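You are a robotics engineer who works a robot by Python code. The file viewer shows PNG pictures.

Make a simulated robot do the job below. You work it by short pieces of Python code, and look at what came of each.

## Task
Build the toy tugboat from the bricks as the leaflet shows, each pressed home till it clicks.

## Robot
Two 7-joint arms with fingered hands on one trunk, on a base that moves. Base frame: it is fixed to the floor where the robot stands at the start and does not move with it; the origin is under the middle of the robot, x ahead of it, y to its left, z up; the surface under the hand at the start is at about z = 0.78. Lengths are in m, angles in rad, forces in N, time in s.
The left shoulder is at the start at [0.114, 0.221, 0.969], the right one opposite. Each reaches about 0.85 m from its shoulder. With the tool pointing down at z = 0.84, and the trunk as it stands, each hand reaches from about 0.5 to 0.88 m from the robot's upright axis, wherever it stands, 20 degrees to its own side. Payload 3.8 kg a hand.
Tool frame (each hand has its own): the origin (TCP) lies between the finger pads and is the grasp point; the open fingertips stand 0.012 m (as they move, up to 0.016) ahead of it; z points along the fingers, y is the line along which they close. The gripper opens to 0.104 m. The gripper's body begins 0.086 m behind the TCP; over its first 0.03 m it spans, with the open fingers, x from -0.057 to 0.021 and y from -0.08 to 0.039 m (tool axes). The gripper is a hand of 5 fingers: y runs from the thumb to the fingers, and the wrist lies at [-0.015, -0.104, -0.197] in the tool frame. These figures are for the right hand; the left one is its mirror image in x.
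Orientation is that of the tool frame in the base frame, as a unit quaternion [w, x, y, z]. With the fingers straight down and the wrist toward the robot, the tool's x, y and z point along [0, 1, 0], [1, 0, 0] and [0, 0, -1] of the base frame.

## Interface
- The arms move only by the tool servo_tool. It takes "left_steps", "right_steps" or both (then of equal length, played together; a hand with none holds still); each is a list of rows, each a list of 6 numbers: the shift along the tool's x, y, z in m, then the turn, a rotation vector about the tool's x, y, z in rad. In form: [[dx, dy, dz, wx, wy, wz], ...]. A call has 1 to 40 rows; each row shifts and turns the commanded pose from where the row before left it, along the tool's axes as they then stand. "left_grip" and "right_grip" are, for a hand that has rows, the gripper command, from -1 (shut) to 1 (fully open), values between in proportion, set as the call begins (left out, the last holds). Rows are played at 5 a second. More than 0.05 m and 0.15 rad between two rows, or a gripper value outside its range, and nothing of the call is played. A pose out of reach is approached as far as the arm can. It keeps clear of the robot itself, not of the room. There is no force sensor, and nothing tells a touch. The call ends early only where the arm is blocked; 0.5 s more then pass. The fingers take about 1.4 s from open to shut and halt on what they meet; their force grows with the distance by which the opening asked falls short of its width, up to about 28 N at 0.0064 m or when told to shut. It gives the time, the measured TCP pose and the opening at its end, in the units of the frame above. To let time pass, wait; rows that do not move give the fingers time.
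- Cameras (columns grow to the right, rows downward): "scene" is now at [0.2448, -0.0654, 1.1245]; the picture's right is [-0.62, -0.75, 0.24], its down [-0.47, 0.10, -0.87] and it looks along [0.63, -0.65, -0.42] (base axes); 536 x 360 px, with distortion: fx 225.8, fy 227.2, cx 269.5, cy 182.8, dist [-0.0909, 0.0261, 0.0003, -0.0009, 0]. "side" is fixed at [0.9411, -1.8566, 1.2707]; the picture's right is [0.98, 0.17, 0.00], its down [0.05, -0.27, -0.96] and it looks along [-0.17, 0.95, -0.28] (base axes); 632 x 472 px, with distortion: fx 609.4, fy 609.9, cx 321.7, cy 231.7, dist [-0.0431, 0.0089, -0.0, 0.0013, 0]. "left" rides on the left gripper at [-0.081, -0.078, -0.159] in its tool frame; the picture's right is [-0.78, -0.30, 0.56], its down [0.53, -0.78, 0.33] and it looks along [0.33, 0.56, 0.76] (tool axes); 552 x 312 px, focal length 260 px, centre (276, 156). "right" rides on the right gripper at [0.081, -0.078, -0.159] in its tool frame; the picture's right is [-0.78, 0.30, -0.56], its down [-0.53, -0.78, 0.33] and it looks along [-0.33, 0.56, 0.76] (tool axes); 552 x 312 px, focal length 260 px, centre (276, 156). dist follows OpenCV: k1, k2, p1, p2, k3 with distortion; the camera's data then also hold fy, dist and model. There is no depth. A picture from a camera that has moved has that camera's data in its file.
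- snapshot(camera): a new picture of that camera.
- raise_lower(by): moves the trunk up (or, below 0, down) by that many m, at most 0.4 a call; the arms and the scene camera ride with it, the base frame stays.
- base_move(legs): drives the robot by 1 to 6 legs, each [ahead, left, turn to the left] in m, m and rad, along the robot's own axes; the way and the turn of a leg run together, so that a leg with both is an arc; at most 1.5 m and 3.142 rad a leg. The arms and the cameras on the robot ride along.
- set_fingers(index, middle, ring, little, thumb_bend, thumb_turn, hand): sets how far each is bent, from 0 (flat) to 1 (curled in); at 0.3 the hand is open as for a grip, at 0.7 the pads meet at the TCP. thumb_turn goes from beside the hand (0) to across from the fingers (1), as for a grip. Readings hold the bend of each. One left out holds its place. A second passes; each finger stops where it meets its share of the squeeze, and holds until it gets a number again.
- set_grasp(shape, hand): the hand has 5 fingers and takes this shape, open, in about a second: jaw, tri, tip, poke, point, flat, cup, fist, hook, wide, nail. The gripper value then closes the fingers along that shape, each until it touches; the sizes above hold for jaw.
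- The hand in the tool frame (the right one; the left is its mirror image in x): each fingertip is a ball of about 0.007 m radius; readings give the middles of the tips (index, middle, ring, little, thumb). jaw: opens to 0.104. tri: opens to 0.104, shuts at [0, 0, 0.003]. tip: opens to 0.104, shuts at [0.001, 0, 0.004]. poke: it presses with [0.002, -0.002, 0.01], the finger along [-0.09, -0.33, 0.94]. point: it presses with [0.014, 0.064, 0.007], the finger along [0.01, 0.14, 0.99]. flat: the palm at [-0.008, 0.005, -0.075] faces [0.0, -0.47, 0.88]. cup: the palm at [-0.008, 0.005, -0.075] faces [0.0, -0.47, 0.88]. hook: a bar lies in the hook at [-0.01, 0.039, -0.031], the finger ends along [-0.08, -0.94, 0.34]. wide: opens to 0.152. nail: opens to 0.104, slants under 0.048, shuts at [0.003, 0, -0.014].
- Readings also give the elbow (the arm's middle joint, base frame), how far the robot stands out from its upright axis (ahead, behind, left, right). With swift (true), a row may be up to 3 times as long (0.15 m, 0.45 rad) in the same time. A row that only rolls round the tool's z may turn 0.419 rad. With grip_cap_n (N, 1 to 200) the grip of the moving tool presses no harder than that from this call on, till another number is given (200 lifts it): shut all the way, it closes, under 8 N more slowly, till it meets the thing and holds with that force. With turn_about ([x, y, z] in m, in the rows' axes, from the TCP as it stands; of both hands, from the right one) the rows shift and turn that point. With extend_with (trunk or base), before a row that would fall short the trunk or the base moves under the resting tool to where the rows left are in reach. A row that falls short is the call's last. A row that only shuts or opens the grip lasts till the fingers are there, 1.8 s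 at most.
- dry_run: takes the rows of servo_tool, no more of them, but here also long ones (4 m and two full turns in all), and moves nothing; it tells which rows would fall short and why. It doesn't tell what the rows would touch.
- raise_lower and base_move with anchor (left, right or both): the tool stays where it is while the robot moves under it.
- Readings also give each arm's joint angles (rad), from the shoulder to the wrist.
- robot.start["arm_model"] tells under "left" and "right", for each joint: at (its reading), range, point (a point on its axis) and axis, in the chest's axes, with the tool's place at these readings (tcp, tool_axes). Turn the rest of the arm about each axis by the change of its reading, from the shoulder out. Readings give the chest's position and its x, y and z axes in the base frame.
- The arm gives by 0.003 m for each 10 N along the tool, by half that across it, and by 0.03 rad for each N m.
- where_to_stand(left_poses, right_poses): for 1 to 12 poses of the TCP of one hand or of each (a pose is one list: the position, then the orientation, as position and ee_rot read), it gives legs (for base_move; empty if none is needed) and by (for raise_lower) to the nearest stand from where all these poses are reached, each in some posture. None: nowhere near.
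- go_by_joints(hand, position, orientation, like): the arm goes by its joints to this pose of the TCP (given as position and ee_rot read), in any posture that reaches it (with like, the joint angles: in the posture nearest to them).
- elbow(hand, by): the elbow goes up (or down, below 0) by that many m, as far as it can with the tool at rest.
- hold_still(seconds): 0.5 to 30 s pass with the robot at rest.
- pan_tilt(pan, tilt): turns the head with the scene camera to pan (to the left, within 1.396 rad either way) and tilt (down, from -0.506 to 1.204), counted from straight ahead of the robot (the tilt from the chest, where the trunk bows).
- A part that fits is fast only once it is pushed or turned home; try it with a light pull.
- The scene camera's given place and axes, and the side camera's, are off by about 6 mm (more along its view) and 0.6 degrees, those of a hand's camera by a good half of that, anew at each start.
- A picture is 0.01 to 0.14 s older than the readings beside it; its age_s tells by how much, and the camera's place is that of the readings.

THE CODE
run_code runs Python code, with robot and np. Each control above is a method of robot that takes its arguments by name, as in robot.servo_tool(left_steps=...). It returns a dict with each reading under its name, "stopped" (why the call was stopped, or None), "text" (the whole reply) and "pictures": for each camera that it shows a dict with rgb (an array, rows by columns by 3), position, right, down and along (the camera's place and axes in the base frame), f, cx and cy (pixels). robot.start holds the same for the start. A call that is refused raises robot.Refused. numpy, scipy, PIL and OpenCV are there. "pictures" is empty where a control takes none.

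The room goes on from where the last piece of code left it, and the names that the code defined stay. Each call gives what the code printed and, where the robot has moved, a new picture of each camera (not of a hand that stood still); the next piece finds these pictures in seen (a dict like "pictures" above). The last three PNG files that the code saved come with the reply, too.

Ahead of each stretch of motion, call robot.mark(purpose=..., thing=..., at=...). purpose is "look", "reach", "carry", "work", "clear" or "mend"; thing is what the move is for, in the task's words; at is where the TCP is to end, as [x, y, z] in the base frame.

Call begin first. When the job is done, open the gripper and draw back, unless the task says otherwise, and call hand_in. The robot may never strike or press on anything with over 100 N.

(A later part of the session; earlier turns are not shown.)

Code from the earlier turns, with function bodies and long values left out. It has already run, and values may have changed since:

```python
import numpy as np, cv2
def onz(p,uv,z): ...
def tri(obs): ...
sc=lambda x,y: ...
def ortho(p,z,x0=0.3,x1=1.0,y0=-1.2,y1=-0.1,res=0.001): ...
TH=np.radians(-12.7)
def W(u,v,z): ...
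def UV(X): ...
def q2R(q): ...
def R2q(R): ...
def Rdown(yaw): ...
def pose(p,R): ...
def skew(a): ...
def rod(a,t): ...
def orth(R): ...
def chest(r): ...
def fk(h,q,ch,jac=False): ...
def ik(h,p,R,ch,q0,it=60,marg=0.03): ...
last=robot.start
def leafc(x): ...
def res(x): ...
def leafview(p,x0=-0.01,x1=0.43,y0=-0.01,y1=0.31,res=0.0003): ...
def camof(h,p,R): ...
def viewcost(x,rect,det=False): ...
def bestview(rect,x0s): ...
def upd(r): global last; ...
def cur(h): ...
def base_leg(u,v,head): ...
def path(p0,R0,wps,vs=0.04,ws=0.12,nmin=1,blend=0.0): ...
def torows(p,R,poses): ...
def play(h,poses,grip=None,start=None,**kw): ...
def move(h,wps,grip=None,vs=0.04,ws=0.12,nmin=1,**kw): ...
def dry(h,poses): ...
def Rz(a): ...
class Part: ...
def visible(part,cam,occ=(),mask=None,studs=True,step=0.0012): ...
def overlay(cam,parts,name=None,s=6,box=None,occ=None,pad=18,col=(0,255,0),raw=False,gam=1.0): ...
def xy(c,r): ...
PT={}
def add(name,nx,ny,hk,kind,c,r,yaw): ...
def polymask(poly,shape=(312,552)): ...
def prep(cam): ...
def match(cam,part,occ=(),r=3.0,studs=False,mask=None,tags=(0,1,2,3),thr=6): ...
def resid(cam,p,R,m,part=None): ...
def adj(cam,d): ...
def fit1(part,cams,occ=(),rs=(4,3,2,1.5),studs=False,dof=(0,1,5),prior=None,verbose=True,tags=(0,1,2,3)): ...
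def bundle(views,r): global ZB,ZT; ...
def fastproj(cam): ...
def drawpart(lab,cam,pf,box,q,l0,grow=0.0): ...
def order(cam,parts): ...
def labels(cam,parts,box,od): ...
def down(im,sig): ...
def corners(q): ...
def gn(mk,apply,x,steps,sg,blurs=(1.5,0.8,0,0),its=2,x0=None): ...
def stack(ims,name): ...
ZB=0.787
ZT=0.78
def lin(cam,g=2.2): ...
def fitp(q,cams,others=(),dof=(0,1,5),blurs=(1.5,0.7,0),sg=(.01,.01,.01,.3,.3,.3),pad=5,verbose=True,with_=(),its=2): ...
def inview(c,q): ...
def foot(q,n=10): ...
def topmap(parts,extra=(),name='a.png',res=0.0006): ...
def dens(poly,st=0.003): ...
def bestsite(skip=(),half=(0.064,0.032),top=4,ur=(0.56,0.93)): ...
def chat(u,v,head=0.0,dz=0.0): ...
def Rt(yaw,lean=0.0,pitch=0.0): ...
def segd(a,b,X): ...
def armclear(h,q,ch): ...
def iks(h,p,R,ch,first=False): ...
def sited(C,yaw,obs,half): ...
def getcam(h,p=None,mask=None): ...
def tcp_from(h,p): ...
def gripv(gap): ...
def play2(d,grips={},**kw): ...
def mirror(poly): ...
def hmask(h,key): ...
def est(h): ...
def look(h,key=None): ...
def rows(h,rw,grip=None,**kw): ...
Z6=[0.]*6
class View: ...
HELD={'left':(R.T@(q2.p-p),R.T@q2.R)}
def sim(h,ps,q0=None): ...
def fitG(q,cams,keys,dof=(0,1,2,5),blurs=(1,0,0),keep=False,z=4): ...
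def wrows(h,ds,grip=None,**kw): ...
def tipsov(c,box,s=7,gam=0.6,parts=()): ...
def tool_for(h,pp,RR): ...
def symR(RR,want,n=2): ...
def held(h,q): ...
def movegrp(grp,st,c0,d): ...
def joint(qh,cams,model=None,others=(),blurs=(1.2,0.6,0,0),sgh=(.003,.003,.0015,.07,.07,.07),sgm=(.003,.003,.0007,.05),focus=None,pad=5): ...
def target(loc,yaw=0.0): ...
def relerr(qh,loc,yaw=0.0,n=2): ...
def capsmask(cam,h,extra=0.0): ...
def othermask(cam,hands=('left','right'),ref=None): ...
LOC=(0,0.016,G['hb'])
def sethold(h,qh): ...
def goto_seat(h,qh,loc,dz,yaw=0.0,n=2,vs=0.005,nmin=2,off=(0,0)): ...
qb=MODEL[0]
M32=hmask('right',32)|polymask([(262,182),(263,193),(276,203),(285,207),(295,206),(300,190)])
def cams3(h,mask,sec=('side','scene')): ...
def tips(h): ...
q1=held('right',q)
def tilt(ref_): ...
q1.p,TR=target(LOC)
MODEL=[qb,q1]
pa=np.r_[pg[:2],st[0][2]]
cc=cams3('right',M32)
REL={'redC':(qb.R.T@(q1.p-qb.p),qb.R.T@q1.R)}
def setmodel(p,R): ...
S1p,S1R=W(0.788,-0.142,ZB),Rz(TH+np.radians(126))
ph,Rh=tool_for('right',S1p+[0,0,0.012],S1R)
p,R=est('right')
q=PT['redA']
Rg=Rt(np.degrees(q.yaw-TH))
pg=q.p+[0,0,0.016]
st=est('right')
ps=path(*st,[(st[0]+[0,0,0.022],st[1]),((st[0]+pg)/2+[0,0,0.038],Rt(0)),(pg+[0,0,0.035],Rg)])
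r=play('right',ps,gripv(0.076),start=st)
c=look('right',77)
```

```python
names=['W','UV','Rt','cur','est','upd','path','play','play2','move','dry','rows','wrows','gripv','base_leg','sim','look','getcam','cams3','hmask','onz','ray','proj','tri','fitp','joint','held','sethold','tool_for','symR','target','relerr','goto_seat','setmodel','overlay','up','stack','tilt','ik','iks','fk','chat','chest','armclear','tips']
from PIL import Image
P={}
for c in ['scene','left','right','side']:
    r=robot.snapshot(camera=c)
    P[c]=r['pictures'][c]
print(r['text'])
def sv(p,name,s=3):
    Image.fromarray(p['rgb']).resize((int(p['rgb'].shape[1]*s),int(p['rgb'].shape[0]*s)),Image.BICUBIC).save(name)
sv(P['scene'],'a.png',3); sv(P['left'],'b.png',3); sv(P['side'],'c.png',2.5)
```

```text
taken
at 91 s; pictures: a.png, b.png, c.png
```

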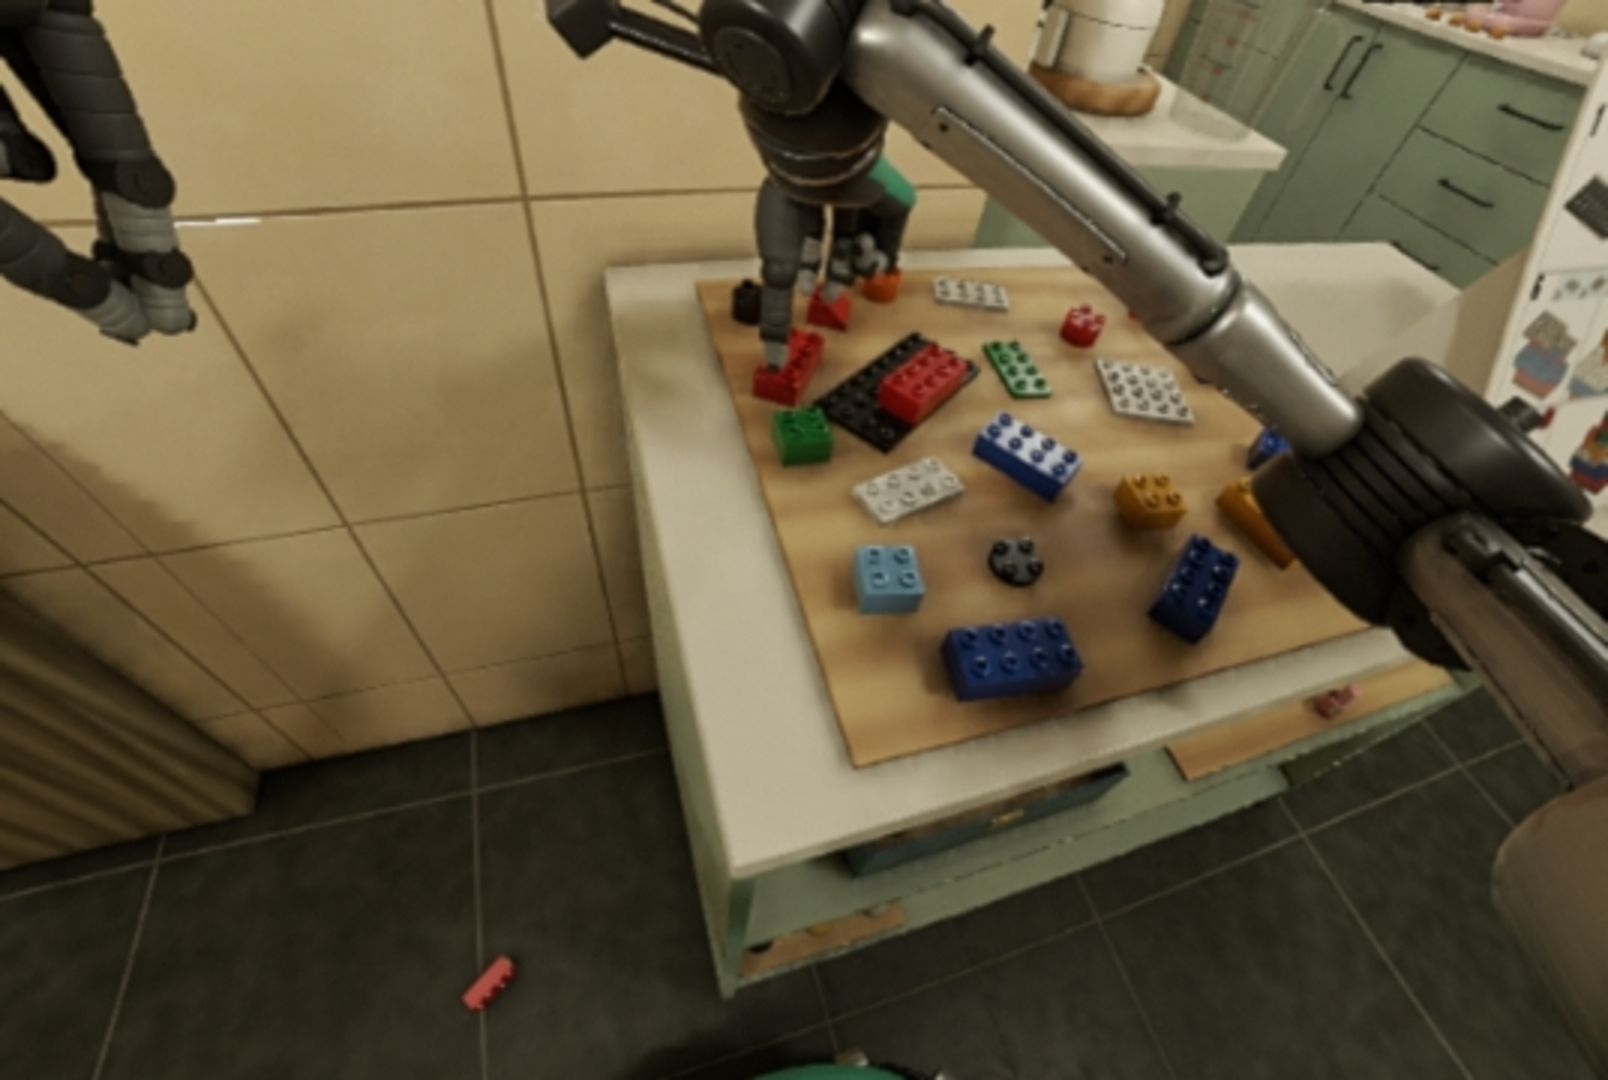

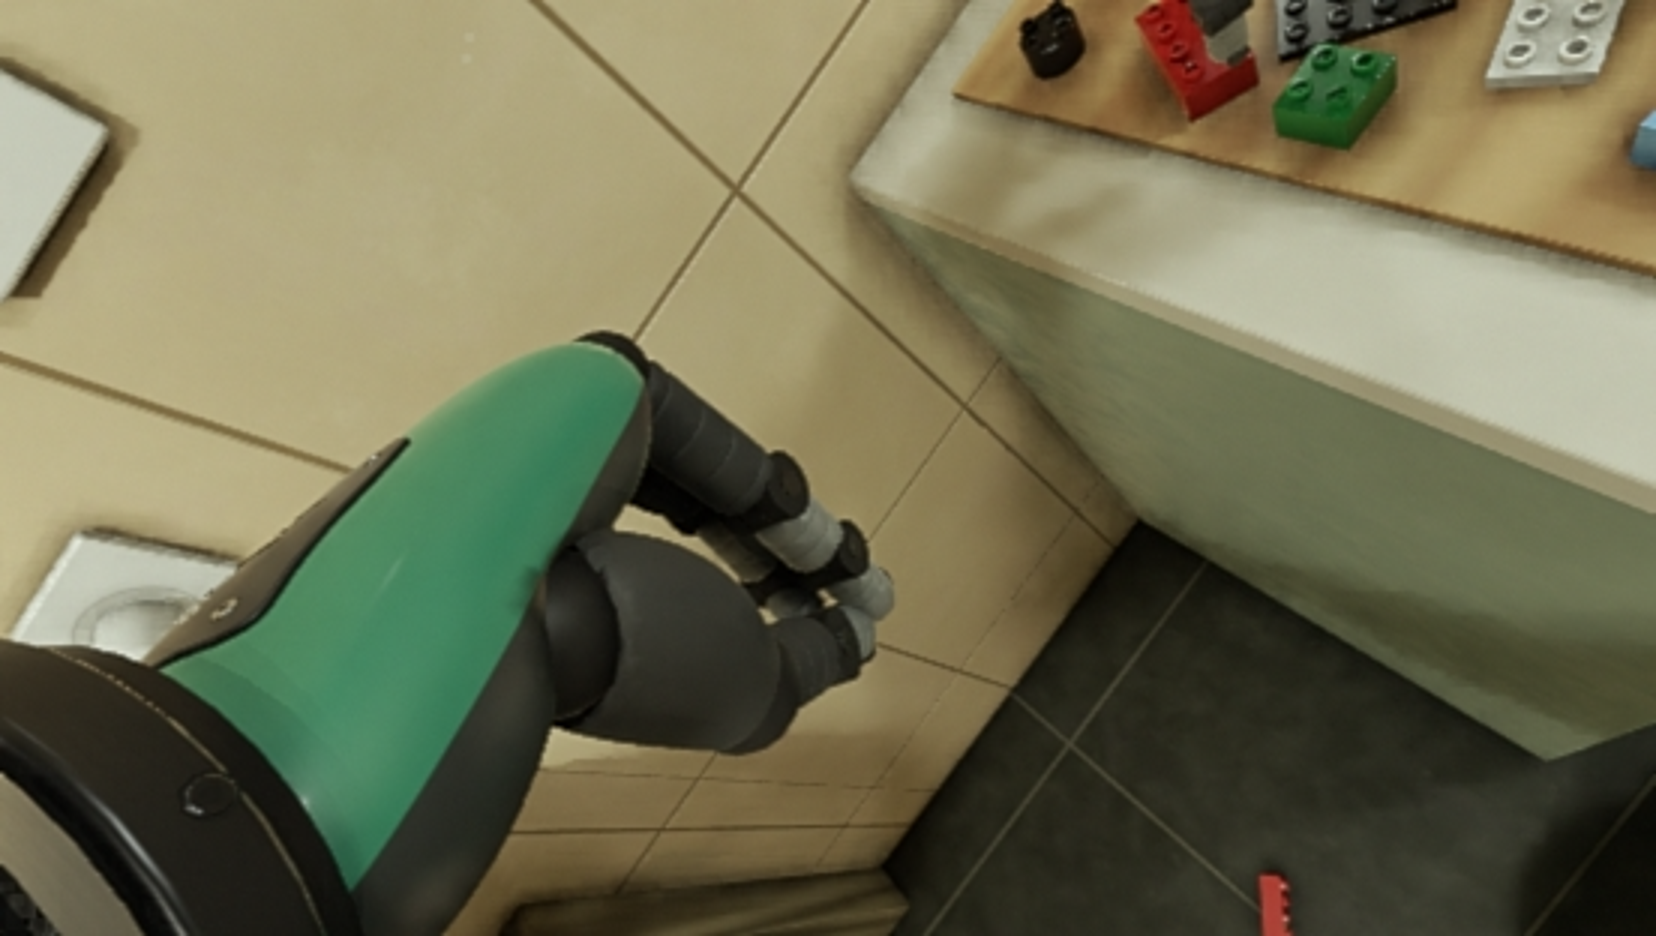

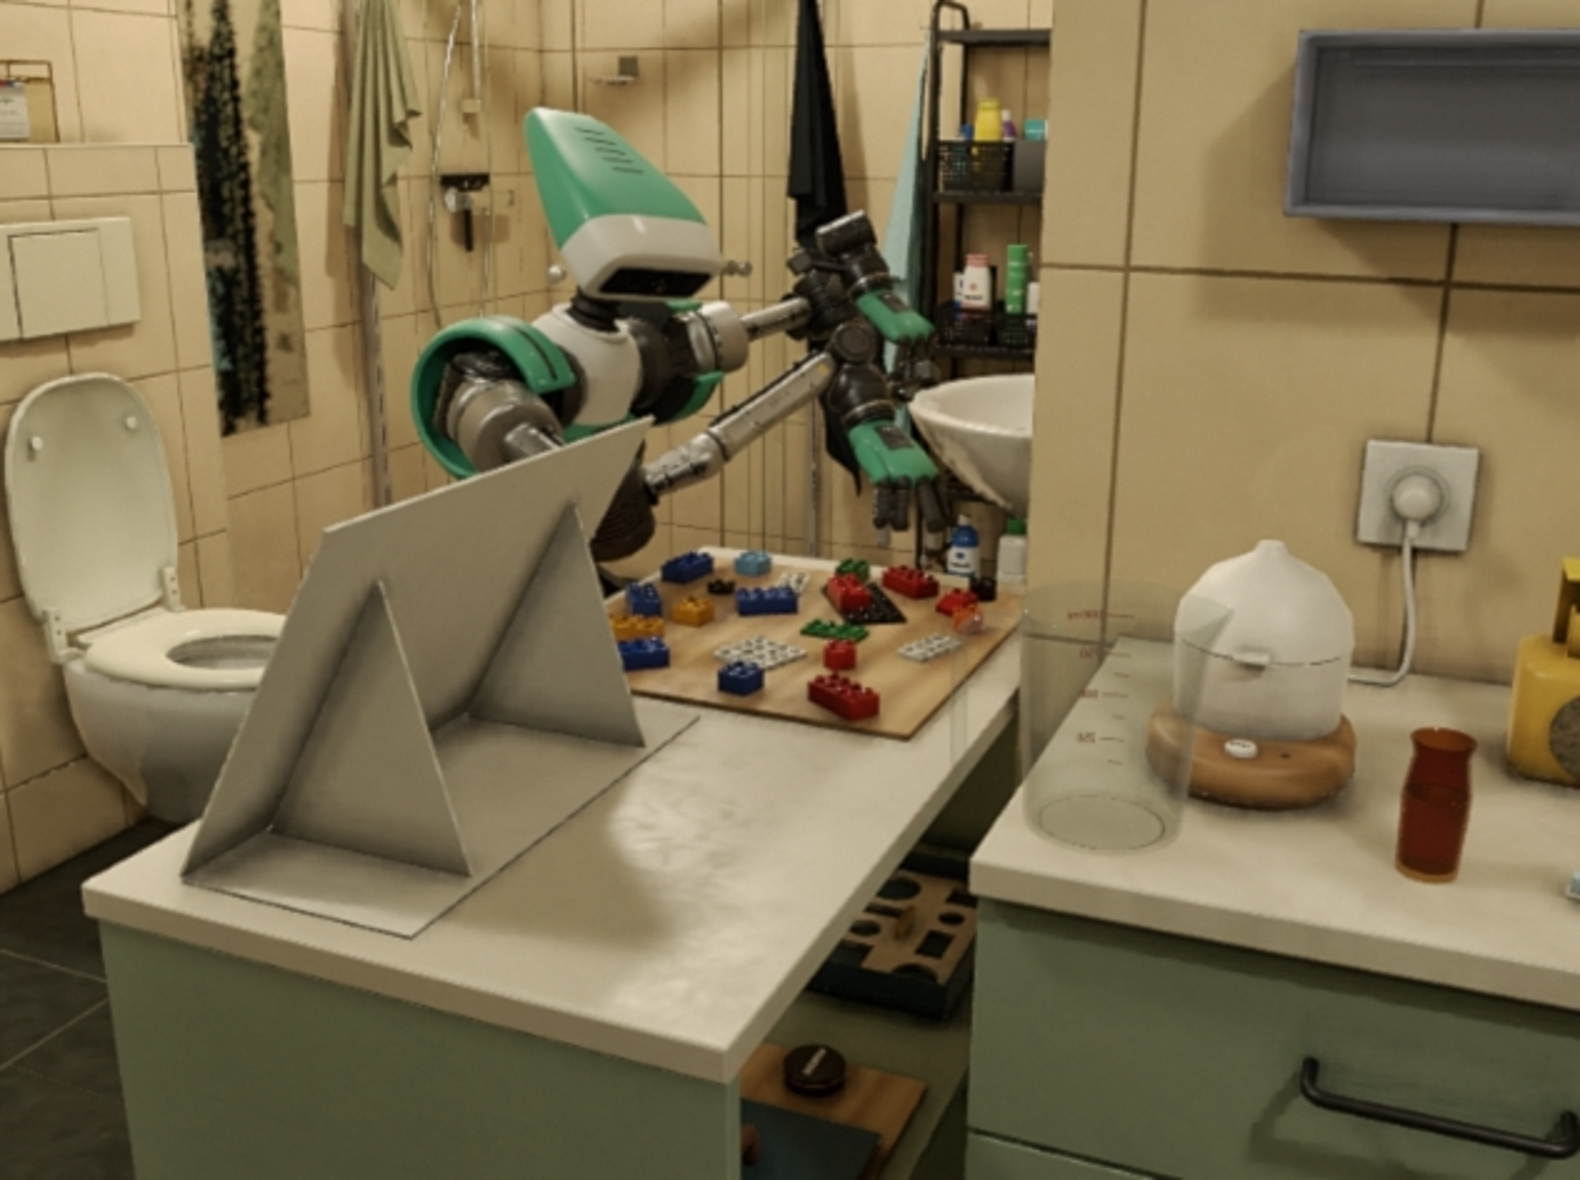

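```python
Xs=onz(P['scene'],(489/3-0.33,983/3-0.33),0.02); Xl=onz(P['left'],(1275/3,905/3),0.02)
print(Xs,UV(Xs),Xl,UV(Xl))
from scipy.spatial.transform import Rotation as Ro
def quat(R):
    q=Ro.from_matrix(R).as_quat(); return [float(q[3]),float(q[0]),float(q[1]),float(q[2])]
for z in [0.02,0.1,0.2,0.3,0.4,0.5]:
    for lean in [0,-25,25]:
        R=Rt(0,0,lean)
        pose=[float(Xs[0]),float(Xs[1]),z]+quat(R)
        try:
            r=robot.where_to_stand(left_poses=[pose])
            print(z,lean,np.round(R[:,2],2),r['text'][:200])
        except Exception as e:
            print(z,lean,'ERR',e)
print(robot.start['text'])
```

```text
[[0.6758 0.1996 0.02  ]] [[0.6154 0.3433 0.02  ]] [[0.6745 0.1972 0.02  ]] [[0.6147 0.3407 0.02  ]]
Traceback (most recent call last):
  File "code67", line 10, in <module>
    pose=[float(Xs[0]),float(Xs[1]),z]+quat(R)
          ~~~~~^^^^^^^
TypeError: only length-1 arrays can be converted to Python scalars
at 91 s; pictures: none, as the robot has not moved
```

```python
Xs=Xs.ravel()
for z in [0.02,0.1,0.2,0.3,0.4,0.5]:
    for lean in [0,-25,25]:
        R=Rt(0,0,lean)
        pose=[float(Xs[0]),float(Xs[1]),z]+quat(R)
        try:
            r=robot.where_to_stand(left_poses=[pose])
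            print(z,lean,np.round(R[:,2],2),r['text'][:200])
        except Exception as e:
            print(z,lean,'ERR',e)
print(robot.start['text'])
```

```text
0.02 0 [ 0.  0. -1.] legs: None
by: None
0.02 -25 [ 0.41 -0.09 -0.91] legs: None
by: None
0.02 25 [-0.41  0.09 -0.91] legs: None
by: None
0.1 0 [ 0.  0. -1.] legs: None
by: None
0.1 -25 [ 0.41 -0.09 -0.91] legs: None
by: None
0.1 25 [-0.41  0.09 -0.91] legs: None
by: None
0.2 0 [ 0.  0. -1.] legs: [[0.075, 0.15, 0.0], [0.0, 0.0, -0.262]]
by: 0.0
0.2 -25 [ 0.41 -0.09 -0.91] legs: None
by: None
0.2 25 [-0.41  0.09 -0.91] legs: [[0.075, 0.15, 0.0], [0.0, 0.0, -0.524]]
by: 0.0
0.3 0 [ 0.  0. -1.] legs: [[0.0, 0.0, -0.262]]
by: 0.0
0.3 -25 [ 0.41 -0.09 -0.91] legs: []
by: 0.0
0.3 25 [-0.41  0.09 -0.91] legs: [[0.0, 0.0, -0.262]]
by: 0.0
0.4 0 [ 0.  0. -1.] legs: []
by: 0.0
0.4 -25 [ 0.41 -0.09 -0.91] legs: []
by: 0.0
0.4 25 [-0.41  0.09 -0.91] legs: []
by: 0.0
0.5 0 [ 0.  0. -1.] legs: []
by: 0.0
0.5 -25 [ 0.41 -0.09 -0.91] legs: []
by: 0.0
0.5 25 [-0.41  0.09 -0.91] legs: []
by: 0.0
clock: 0.0
left_position: [0.5012, -0.0882, 1.0526]
left_ee_rot: [-0.001, 0.707, 0.707, 0.0]
left_finger_gap: 0.1037
left_shape: jaw
left_bend: [0.3, 0.3, 0.3, 0.3, 0.3, 0.97]
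left_fingertips: [[-0.0063, 0.059, 0.0034], [0.0107, 0.0588, 0.0041], [0.0284, 0.0592, 0.0], [0.043, 0.057, -0.0187], [0.0009, -0.0593, 0.0014]]
left_joint angles: [2.286, 0.049, -1.068, 1.504, 1.197, -2.011, 1.293]
left_elbow: [0.3847, 0.2116, 1.0796]
right_position: [0.3838, -0.4236, 1.02]
right_ee_rot: [0.001, 0.707, 0.707, 0.001]
right_finger_gap: 0.1035
right_shape: jaw
right_bend: [0.3, 0.3, 0.3, 0.3, 0.3, 0.97]
right_fingertips: [[0.0067, 0.0584, 0.0029], [-0.0114, 0.0591, 0.0039], [-0.028, 0.0585, -0.0002], [-0.0435, 0.0577, -0.0192], [-0.0001, -0.0587, 0.0016]]
right_joint angles: [1.381, 2.279, -0.456, 2.068, 2.166, -1.278, 0.117]
right_elbow: [-0.0247, -0.4483, 1.0887]
trunk travel left (down, up): [-0.075, 0.381]
robot x, y, heading: [-0.0, 0.0006, 0.001]
stands out: [0.576, 0.316, 0.295, 0.521]
chest position: [0.0784, 0.0001, 0.9842]
chest axes: [[0.9295, 0.0, -0.3689], [0.0, 1.0, 0.0001], [0.3689, -0.0001, 0.9295]]
head pan, tilt: [-0.724, 0.157]
at 91 s; pictures: scene, side
```

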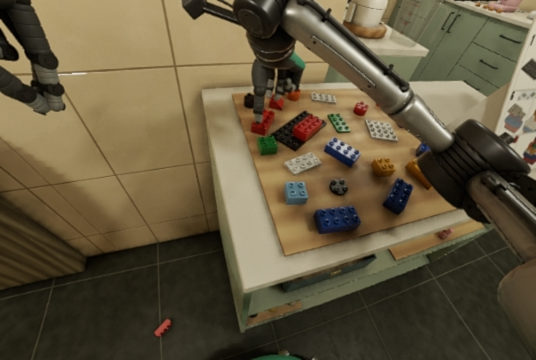

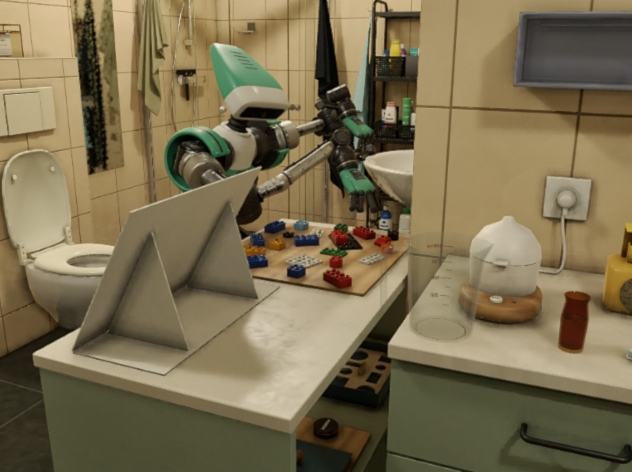

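```python
import pprint
am=robot.start['arm_model']
for h in ['left']:
    pprint.pprint(am[h],width=160)
print(last['text'] if isinstance(last,dict) and 'text' in last else last)
```

```text
{'at': [2.28656, 0.04904, -1.06867, 1.505, 1.1966, -2.0101, 1.29259],
 'axis': [[0.0, -1.0, 0.0001],
          [-0.6564, 0.0001, 0.7544],
          [-0.7535, -0.0491, -0.6556],
          [0.5931, -0.4809, -0.6457],
          [0.2334, 0.8703, -0.4337],
          [-0.5004, -0.275, -0.821],
          [-0.8539, -0.0003, 0.5205]],
 'point': [[0.0396, 0.1522, 0.0001],
           [0.0396, 0.2212, 0.0001],
           [0.1057, 0.2255, 0.0576],
           [0.2513, 0.2097, 0.2032],
           [0.2496, 0.1215, 0.2673],
           [0.1976, -0.0726, 0.364],
           [0.2445, -0.0726, 0.3354]],
 'range': [[-1.15192, 2.96706], [-0.40143, 2.56563], [-2.56563, 2.56563], [0.03491, 2.51327], [-2.86234, 2.86234], [-2.00713, 2.00713], [-3.00197, 3.00197]],
 'slides': [False, False, False, False, False, False, False],
 'tcp': [0.3674, -0.0876, 0.2192],
 'tool_axes': [[-0.0004, 1.0, -0.0002], [0.9296, 0.0005, 0.3687], [0.3687, 0.0, -0.9296]]}
clock: 90.5
left_position: [0.7237, 0.0594, 0.9489]
left_ee_rot: [-0.001, 0.898, 0.44, -0.001]
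left_finger_gap: 0.0
left_shape: tri
left_bend: [0.7, 0.71, 1.0, 1.0, 0.71, 1.0]
left_fingertips: [[-0.0091, 0.0022, 0.0032], [0.0088, 0.0013, 0.0034], [0.0245, -0.0044, -0.0653], [0.0377, -0.0047, -0.0714], [-0.0003, -0.0034, 0.0021]]
left_joint angles: [2.269, 1.023, -1.342, 2.147, 1.564, -1.412, 0.742]
left_elbow: [0.5831, 0.4359, 1.0329]
right_position: [0.7807, -0.2447, 0.8386]
right_ee_rot: [0.0, 0.932, 0.363, 0.003]
right_finger_gap: 0.0758
right_shape: tri
right_bend: [0.41, 0.41, 0.95, 0.96, 0.41, 0.99]
right_fingertips: [[0.008, 0.0448, 0.0038], [-0.0085, 0.0443, 0.0041], [-0.0248, -0.007, -0.0551], [-0.0359, -0.0066, -0.0615], [0.0002, -0.0458, 0.0034]]
right_joint angles: [1.625, 0.616, -0.995, 1.805, 0.679, -1.963, 1.388]
right_elbow: [0.4753, -0.3853, 0.9063]
right joints allow a turn about the tool's z of: [1.92, -2.967]
trunk travel left (down, up): [-0.075, 0.381]
robot x, y, heading: [0.2103, 0.0541, -0.226]
stands out: [0.682, 0.376, 0.524, 0.446]
chest position: [0.2839, 0.0389, 0.9847]
chest axes: [[0.9069, -0.2064, -0.3673], [0.2219, 0.9751, 0.0], [0.3582, -0.0815, 0.9301]]
head pan, tilt: [-0.302, 0.529]
at 91 s; pictures: none, as the robot has not moved
```

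```python
from scipy.optimize import minimize
ch=chest(last); print(ch)
h='left'
rng_=np.array(am[h]['range'])
print(fk(h,np.array(last['left_joint angles']),ch))
def lowest(pt,ch,n=30):
    best=None
    rs=np.random.RandomState(0)
    for i in range(n):
        q0=rng_[:,0]+rs.rand(7)*(rng_[:,1]-rng_[:,0])
        def f(q):
            o=fk(h,q,ch); return (o[0]+o[1]@pt)[2]
        r=minimize(f,q0,bounds=rng_,method='L-BFGS-B')
        if best is None or r.fun<best.fun-1e-4: best=r
    return best
for nm,pt in [('tcp',np.zeros(3)),('flat',np.array([0.01,0.106,-0.02])),('jawopen',np.array([0.01,0.059,0.004]))]:
    b=lowest(pt,ch,12); o=fk(h,b.x,ch)
    print(nm,round(b.fun,4),np.round(b.x,2),np.round(UV(o[0]),3),np.round(o[1],2).tolist())
for z in [0.15,0.12,0.1,0.08,0.06,0.04]:
    out=[]
    for lean in [20,28,35]:
      for yaw in [0,90]:
        R=Rt(yaw,0,lean)
        pose=[float(Xs[0]),float(Xs[1]),z]+quat(R)
        r=robot.where_to_stand(left_poses=[pose])
        out.append((lean,yaw,r['legs'],r['by']))
    print(z,out)
```

```text
(array([0.2839, 0.0389, 0.9847]), array([[ 0.9069,  0.2219,  0.3582],
       [-0.2064,  0.9751, -0.0815],
       [-0.3673, -0.    ,  0.9301]]))
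(array([0.7226, 0.0608, 0.9492]), array([[ 0.613 ,  0.7901, -0.002 ],
       [ 0.7901, -0.613 , -0.0001],
       [-0.0013, -0.0015, -1.    ]]), array([[0.3536, 0.1791, 0.9702],
       [0.3689, 0.2464, 0.9702],
       [0.4278, 0.3098, 0.9847],
       [0.5823, 0.4382, 1.0326],
       [0.6216, 0.3468, 1.0771],
       [0.6497, 0.1367, 1.1465],
       [0.6757, 0.1165, 1.1026]]))
tcp 0.1237 [ 0.31  0.07 -0.82  0.19 -0.8   0.1  -0.02] [0.306 0.321 0.124] [[0.95, -0.23, 0.19], [-0.29, -0.85, 0.43], [0.07, -0.47, -0.88]]
flat 0.0722 [ 0.37  0.1  -1.53  0.19 -1.83 -0.19 -0.32] [0.384 0.289 0.14 ] [[-0.68, -0.48, 0.55], [-0.73, 0.43, -0.53], [0.02, -0.76, -0.64]]
jawopen 0.0881 [ 0.29  0.06 -0.64  0.19 -0.2  -0.05 -2.21] [0.348 0.336 0.128] [[-0.14, -0.77, 0.62], [-0.99, 0.09, -0.1], [0.02, -0.63, -0.78]]
0.15 [(20, 0, None, None), (20, 90, None, None), (28, 0, None, None), (28, 90, None, None), (35, 0, None, None), (35, 90, None, None)]
0.12 [(20, 0, None, None), (20, 90, None, None), (28, 0, None, None), (28, 90, None, None), (35, 0, None, None), (35, 90, None, None)]
0.1 [(20, 0, None, None), (20, 90, None, None), (28, 0, None, None), (28, 90, None, None), (35, 0, None, None), (35, 90, None, None)]
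0.08 [(20, 0, None, None), (20, 90, None, None), (28, 0, None, None), (28, 90, None, None), (35, 0, None, None), (35, 90, None, None)]
0.06 [(20, 0, None, None), (20, 90, None, None), (28, 0, None, None), (28, 90, None, None), (35, 0, None, None), (35, 90, None, None)]
0.04 [(20, 0, None, None), (20, 90, None, None), (28, 0, None, None), (28, 90, None, None), (35, 0, None, None), (35, 90, None, None)]
at 91 s; pictures: scene, side
```

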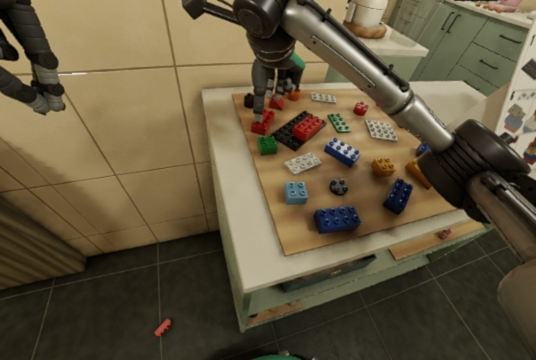

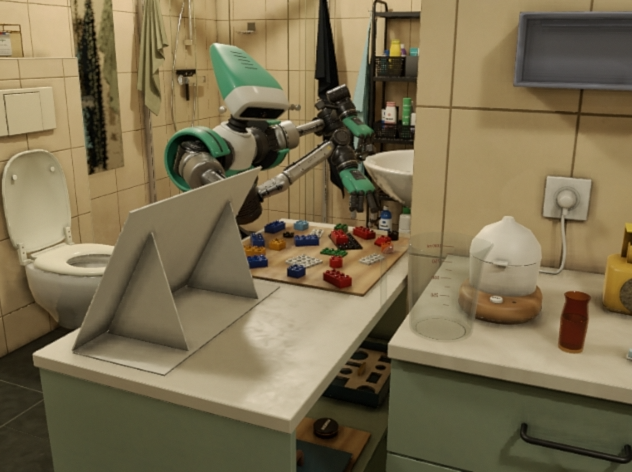

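```python
def rowto(p0,R0,p1,R1):
    return list(map(float,np.r_[R0.T@(p1-p0),Ro.from_matrix(R0.T@R1).as_rotvec()]))
def dryto(h,wps):
    p,R=cur(h); rw=[]
    for (p1,R1) in wps:
        rw.append(rowto(p,R,p1,R1)); p,R=p1,R1
    return robot.dry_run(**{h+'_steps':rw})
bx,by_,bh=last['robot x, y, heading']
def BR(a,b,z): return np.array([bx+a*np.cos(bh)-b*np.sin(bh),by_+a*np.sin(bh)+b*np.cos(bh),z])
def straightR(h,p,S,roll):
    # tool orientation with wrist->TCP along S->p, rolled about it
    w=np.array([-0.015 if h=='left' else 0.015,0.104,0.197]); w/=np.linalg.norm(w)
    d=(p-S)/np.linalg.norm(p-S)
    R0=Rt(roll)
    a=R0@w; ax=np.cross(a,d); s=np.linalg.norm(ax)
    return Ro.from_rotvec(ax/s*np.arctan2(s,a@d)).as_matrix()@R0
S=BR(0.114,0.221,0.894)
for (a,b,z) in [(0.3,0.3,0.2),(0.3,0.3,0.15),(0.3,0.3,0.1),(0.12,0.4,0.15),(0.12,0.4,0.1),(0.25,0.3,0.07)]:
    p=BR(a,b,z); R=straightR('left',p,S,0)
    r=dryto('left',[(BR(0.45,0.35,0.6),Rt(0)),(p,R)])
    print((a,b,z),r['text'])
    print()
```

```text
(0.3, 0.3, 0.2) every row is in reach
left fingertips at the last pose, as now bent (base frame): [[0.569, 0.271, 0.194], [0.573, 0.288, 0.198], [0.582, 0.291, 0.267], [0.584, 0.302, 0.275], [0.565, 0.28, 0.199]]

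(0.3, 0.3, 0.15) every row is in reach
left fingertips at the last pose, as now bent (base frame): [[0.569, 0.271, 0.144], [0.573, 0.288, 0.148], [0.583, 0.291, 0.217], [0.586, 0.302, 0.225], [0.565, 0.28, 0.149]]

(0.3, 0.3, 0.1) left hand would fall short: row 2 (row 2: the arm is stretched; short by 0.053 m and 0.035 rad; the last pose is in reach with the trunk moved by -0.05 m; with extend_with the robot looks for a place from which the rows are in reach)
left fingertips at the last pose, as now bent (base frame): [[0.569, 0.271, 0.094], [0.573, 0.288, 0.098], [0.584, 0.291, 0.167], [0.587, 0.302, 0.175], [0.565, 0.28, 0.099]]

(0.12, 0.4, 0.15) every row is in reach
left fingertips at the last pose, as now bent (base frame): [[0.415, 0.41, 0.143], [0.419, 0.426, 0.149], [0.443, 0.418, 0.214], [0.446, 0.428, 0.223], [0.412, 0.418, 0.15]]

(0.12, 0.4, 0.1) left hand would fall short: row 2 (row 2: the arm is stretched; short by 0.048 m and 0.035 rad; the last pose is in reach with the trunk moved by -0.05 m; with extend_with the robot looks for a place from which the rows are in reach)
left fingertips at the last pose, as now bent (base frame): [[0.415, 0.409, 0.093], [0.419, 0.426, 0.099], [0.443, 0.419, 0.164], [0.447, 0.428, 0.173], [0.412, 0.418, 0.1]]

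(0.25, 0.3, 0.07) left hand would fall short: row 2 (row 2: the arm is stretched; short by 0.078 m and 0.052 rad; the last pose is in reach with the trunk moved by -0.05 m; with extend_with the robot looks for a place from which the rows are in reach)
left fingertips at the last pose, as now bent (base frame): [[0.52, 0.282, 0.064], [0.524, 0.299, 0.068], [0.54, 0.302, 0.136], [0.543, 0.312, 0.144], [0.517, 0.291, 0.069]]
at 91 s; pictures: scene, side
```

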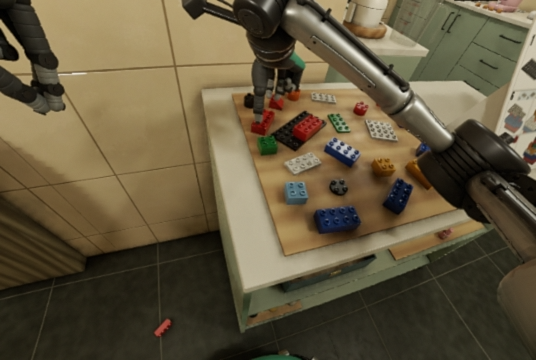

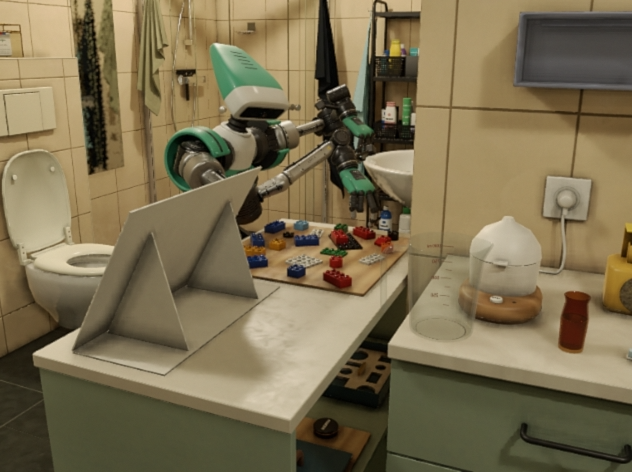

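```python
import re
def probe(a,b,z,roll=0,Sx=0.15):
    p=BR(a,b,z); R=straightR('left',p,BR(Sx,0.221,0.88),roll)
    r=dryto('left',[(BR(0.45,0.35,0.6),Rt(0)),(p,R)])
    t=r['text'].split('\n')[0]
    return t
for (a,b,z) in [(0.25,0.3,0.06),(0.25,0.3,0.05),(0.25,0.3,0.04),(0.25,0.3,0.03),(0.25,0.3,0.02),(0.3,0.25,0.05),(0.3,0.25,0.03),(0.35,0.22,0.05),(0.35,0.22,0.03),(0.2,0.25,0.03),(0.15,0.22,0.03),(0.2,0.35,0.03)]:
    print((a,b,z),probe(a,b,z))
```

```text
(0.25, 0.3, 0.06) left hand would fall short: row 2 (row 2: the arm is stretched; short by 0.09 m and 0.07 rad; no clear posture reaches the last pose from here; with extend_with the robot looks for a place from which the rows are in reach)
(0.25, 0.3, 0.05) left hand would fall short: row 2 (row 2: the arm is stretched; short by 0.101 m and 0.052 rad; no clear posture reaches the last pose from here; with extend_with the robot looks for a place from which the rows are in reach)
(0.25, 0.3, 0.04) left hand would fall short: row 2 (row 2: the arm is stretched; short by 0.111 m and 0.07 rad; no clear posture reaches the last pose from here; with extend_with the robot looks for a place from which the rows are in reach)
(0.25, 0.3, 0.03) left hand would fall short: row 2 (row 2: the arm is stretched; short by 0.124 m and 0.087 rad; no clear posture reaches the last pose from here; with extend_with the robot looks for a place from which the rows are in reach)
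(0.25, 0.3, 0.02) left hand would fall short: row 2 (row 2: the arm is stretched; short by 0.135 m and 0.087 rad; no clear posture reaches the last pose from here; with extend_with the robot looks for a place from which the rows are in reach)
(0.3, 0.25, 0.05) left hand would fall short: row 2 (row 2: the arm is stretched; short by 0.106 m and 0.052 rad; no clear posture reaches the last pose from here; with extend_with the robot looks for a place from which the rows are in reach)
(0.3, 0.25, 0.03) left hand would fall short: row 2 (row 2: the arm is stretched; short by 0.13 m and 0.07 rad; no clear posture reaches the last pose from here; with extend_with the robot looks for a place from which the rows are in reach)
(0.35, 0.22, 0.05) left hand would fall short: row 2 (row 2: the arm is stretched; short by 0.117 m and 0.052 rad; no clear posture reaches the last pose from here; with extend_with the robot looks for a place from which the rows are in reach)
(0.35, 0.22, 0.03) left hand would fall short: row 2 (row 2: the arm is stretched; short by 0.14 m and 0.07 rad; no clear posture reaches the last pose from here; with extend_with the robot looks for a place from which the rows are in reach)
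(0.2, 0.25, 0.03) left hand would fall short: row 2 (row 2: the arm is stretched; short by 0.116 m and 0.087 rad; no clear posture reaches the last pose from here; with extend_with the robot looks for a place from which the rows are in reach)
(0.15, 0.22, 0.03) left hand would fall short: row 2 (row 2: the arm is stretched; short by 0.116 m and 0.087 rad; no clear posture reaches the last pose from here; with extend_with the robot looks for a place from which the rows are in reach)
(0.2, 0.35, 0.03) left hand would fall short: row 2 (row 2: the arm is stretched; short by 0.124 m and 0.087 rad; no clear posture reaches the last pose from here; with extend_with the robot looks for a place from which the rows are in reach)
at 91 s; pictures: scene, side
```

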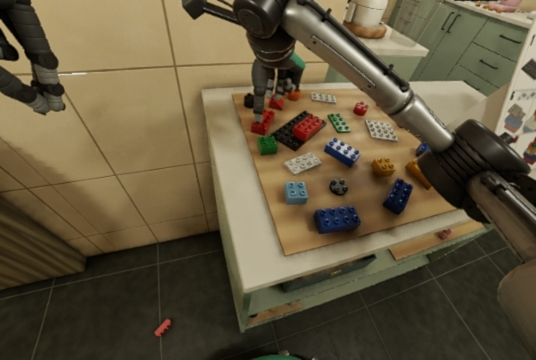

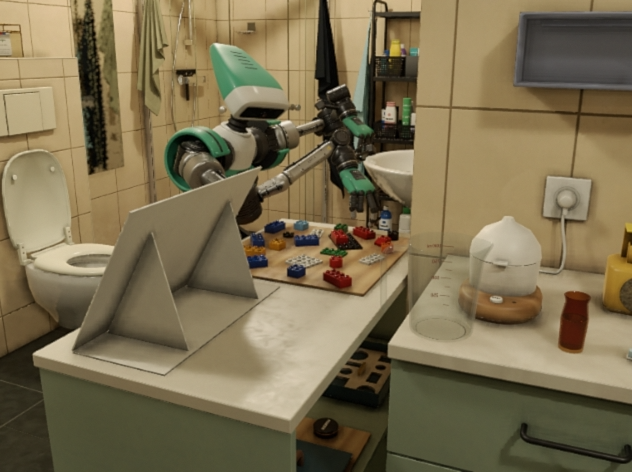

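```python
def ok(a,b,z,Sx=0.17):
    t=probe(a,b,z,0,Sx)
    return ('every row' in t, 'trunk moved' in t, t)
res=[]
for (a,b) in [(0.12,0.36),(0.2,0.33),(0.25,0.3),(0.3,0.22),(0.4,0.22),(0.5,0.22),(0.0,0.4),(0.6,0.22)]:
    lo,hi=0.03,0.25
    for i in range(7):
        m=(lo+hi)/2; o=ok(a,b,m)
        if o[0] or o[1]: hi=m; th=o[2]
        else: lo=m
    res.append((a,b,hi)); print(a,b,round(hi,4),th[-200:-80])
from scipy.optimize import least_squares
res=np.array(res)
f=lambda x:np.linalg.norm(res-np.array([x[0],0.221,x[1]]),axis=1)-x[2]
s=least_squares(f,[0.15,0.9,0.846]); print(s.x,np.round(s.fun,4))
f=lambda x:np.linalg.norm(res-np.array([x[0],0.221,x[1]]),axis=1)-0.846
s=least_squares(f,[0.15,0.9]); print(s.x,np.round(s.fun,4))
```

```text
0.12 0.36 0.0678  (row 2: the arm is stretched; short by 0.078 m and 0.087 rad; the last pose is in reach with the trunk moved by -0.05 m
0.2 0.33 0.0661 2 (row 2: the arm is stretched; short by 0.08 m and 0.052 rad; the last pose is in reach with the trunk moved by -0.05 m
0.25 0.3 0.0678  (row 2: the arm is stretched; short by 0.081 m and 0.052 rad; the last pose is in reach with the trunk moved by -0.05 m
0.3 0.22 0.073  (row 2: the arm is stretched; short by 0.082 m and 0.052 rad; the last pose is in reach with the trunk moved by -0.05 m
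0.4 0.22 0.0988  (row 2: the arm is stretched; short by 0.079 m and 0.035 rad; the last pose is in reach with the trunk moved by -0.05 m
0.5 0.22 0.1383  (row 2: the arm is stretched; short by 0.077 m and 0.017 rad; the last pose is in reach with the trunk moved by -0.05 m
0.0 0.4 0.0884 2 (row 2: the arm is stretched; short by 0.072 m and 0.07 rad; the last pose is in reach with the trunk moved by -0.05 m
0.6 0.22 0.1933  (row 2: the arm is stretched; short by 0.075 m and 0.017 rad; the last pose is in reach with the trunk moved by -0.05 m
[0.1386 0.904  0.847 ] [ 0.0009  0.0002  0.0003 -0.0004 -0.0004 -0.0003 -0.0006  0.0004]
[0.1388 0.903 ] [ 0.0009  0.0002  0.0002 -0.0005 -0.0004 -0.0003 -0.0005  0.0004]
at 91 s; pictures: scene, side
```

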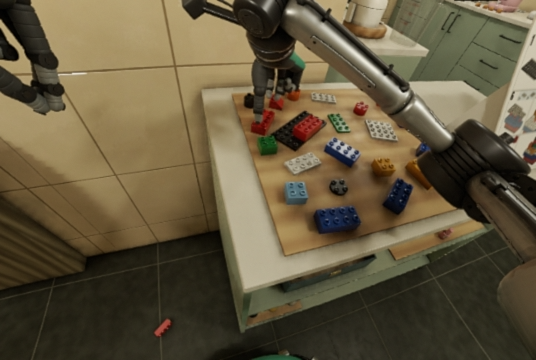

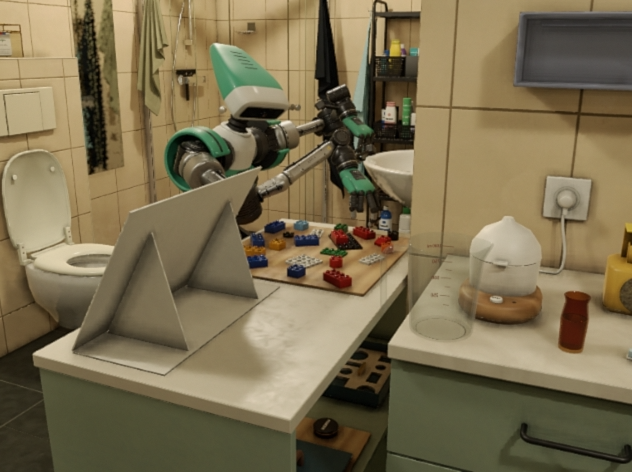

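```python
import linecache
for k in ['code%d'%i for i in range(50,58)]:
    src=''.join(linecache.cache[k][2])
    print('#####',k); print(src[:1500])
c=look('right',77);q=PT['redA'];fitp(q,c,MODEL,blurs=(1.0,0))
print(UV(est('right')[0]))
overlay(dict(c,rgb=c['raw']),MODEL+[q],'a.png',3,(0,0,552,312),gam=0.8);
```

```text
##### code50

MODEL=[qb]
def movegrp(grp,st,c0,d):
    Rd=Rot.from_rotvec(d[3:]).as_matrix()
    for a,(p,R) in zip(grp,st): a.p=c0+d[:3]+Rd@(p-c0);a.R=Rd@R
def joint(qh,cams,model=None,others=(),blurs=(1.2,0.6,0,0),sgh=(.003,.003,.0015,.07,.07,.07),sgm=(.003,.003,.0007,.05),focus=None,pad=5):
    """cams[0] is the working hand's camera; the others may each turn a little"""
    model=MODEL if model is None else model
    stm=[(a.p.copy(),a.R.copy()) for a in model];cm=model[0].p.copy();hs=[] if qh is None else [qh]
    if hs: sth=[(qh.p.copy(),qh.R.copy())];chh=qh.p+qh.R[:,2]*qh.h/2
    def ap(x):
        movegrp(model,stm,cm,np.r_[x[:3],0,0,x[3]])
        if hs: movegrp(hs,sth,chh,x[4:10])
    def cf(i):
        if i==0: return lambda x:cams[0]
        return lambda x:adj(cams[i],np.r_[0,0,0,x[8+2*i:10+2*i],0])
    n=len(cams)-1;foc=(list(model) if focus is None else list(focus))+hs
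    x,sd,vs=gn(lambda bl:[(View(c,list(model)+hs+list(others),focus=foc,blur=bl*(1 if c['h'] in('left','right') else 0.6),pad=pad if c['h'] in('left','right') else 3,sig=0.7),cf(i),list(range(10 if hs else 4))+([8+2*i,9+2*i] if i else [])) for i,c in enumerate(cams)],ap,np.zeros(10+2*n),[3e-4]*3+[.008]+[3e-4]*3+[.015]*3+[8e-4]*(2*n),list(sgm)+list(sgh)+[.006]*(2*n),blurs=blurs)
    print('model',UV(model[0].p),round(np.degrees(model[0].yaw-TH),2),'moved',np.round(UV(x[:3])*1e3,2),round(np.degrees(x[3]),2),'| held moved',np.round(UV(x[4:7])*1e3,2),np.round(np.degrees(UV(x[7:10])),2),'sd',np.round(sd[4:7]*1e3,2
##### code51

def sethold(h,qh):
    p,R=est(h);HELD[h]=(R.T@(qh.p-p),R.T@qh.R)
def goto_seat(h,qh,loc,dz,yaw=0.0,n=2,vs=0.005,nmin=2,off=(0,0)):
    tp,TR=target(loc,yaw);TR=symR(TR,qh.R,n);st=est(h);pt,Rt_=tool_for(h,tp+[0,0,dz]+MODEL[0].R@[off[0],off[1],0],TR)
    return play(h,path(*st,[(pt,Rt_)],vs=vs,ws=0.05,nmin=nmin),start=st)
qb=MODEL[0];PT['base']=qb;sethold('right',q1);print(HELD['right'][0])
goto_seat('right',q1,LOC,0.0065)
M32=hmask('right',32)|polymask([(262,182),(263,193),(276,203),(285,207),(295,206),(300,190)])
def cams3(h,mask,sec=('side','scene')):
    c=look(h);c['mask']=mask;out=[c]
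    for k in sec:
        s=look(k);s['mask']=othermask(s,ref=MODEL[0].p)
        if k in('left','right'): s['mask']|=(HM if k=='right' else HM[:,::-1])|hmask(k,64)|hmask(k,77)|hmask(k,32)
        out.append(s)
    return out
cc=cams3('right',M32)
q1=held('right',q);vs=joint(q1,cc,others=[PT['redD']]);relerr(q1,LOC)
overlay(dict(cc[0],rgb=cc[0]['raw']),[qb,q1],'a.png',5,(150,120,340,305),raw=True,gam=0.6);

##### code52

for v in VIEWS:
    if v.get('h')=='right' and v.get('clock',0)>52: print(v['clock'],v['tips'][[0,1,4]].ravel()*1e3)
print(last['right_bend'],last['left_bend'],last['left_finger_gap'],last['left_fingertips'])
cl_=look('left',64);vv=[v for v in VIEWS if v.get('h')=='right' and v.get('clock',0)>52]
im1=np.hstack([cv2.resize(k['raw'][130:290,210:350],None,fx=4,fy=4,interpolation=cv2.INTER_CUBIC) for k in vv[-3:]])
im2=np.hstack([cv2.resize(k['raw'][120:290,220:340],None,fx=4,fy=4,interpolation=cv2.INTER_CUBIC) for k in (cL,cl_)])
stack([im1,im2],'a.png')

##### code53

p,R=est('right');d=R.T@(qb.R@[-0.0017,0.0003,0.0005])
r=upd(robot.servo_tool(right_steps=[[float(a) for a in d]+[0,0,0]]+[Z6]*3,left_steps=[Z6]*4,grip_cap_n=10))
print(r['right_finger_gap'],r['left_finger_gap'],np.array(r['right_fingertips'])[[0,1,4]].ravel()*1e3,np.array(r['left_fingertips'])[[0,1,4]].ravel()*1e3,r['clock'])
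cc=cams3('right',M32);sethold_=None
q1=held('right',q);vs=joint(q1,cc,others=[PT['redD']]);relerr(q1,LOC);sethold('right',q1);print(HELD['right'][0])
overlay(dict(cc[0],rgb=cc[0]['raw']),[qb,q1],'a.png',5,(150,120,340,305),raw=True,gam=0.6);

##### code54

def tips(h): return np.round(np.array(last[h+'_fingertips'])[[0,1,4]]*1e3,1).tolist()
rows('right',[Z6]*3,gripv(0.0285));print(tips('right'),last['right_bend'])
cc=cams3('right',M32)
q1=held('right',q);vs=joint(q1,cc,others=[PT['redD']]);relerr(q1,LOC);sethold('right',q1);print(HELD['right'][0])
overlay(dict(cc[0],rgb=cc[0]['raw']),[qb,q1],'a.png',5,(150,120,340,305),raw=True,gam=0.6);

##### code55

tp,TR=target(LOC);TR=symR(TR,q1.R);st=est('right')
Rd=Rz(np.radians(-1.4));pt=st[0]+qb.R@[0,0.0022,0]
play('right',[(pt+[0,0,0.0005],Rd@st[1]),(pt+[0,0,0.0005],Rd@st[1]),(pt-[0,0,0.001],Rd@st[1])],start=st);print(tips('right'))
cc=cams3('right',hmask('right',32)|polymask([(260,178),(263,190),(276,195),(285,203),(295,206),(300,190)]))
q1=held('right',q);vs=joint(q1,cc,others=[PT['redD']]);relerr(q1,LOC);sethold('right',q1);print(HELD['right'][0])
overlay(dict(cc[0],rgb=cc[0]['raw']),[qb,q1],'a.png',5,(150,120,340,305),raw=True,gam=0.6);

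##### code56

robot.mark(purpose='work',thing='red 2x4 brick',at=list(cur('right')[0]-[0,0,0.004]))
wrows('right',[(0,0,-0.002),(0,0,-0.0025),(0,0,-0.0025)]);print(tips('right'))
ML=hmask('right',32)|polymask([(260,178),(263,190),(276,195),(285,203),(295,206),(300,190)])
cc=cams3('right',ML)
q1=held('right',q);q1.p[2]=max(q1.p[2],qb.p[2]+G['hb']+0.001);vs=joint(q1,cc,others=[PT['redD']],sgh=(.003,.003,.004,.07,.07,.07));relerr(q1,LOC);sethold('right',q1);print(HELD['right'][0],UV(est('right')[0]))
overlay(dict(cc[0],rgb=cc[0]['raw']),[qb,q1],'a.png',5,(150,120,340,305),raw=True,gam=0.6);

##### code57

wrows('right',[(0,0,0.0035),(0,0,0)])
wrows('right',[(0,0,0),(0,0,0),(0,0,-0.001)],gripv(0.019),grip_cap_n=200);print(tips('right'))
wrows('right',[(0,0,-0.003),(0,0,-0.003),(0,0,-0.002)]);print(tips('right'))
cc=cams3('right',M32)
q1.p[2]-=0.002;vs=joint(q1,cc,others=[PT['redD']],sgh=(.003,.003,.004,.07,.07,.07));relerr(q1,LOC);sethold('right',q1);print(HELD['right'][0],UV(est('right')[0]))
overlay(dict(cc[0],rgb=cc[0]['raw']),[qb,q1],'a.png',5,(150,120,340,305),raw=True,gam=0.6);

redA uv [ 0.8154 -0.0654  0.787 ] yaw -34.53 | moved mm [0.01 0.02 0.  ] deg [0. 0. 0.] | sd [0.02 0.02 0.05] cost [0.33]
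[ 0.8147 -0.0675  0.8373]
at 91 s; pictures: a.png
```

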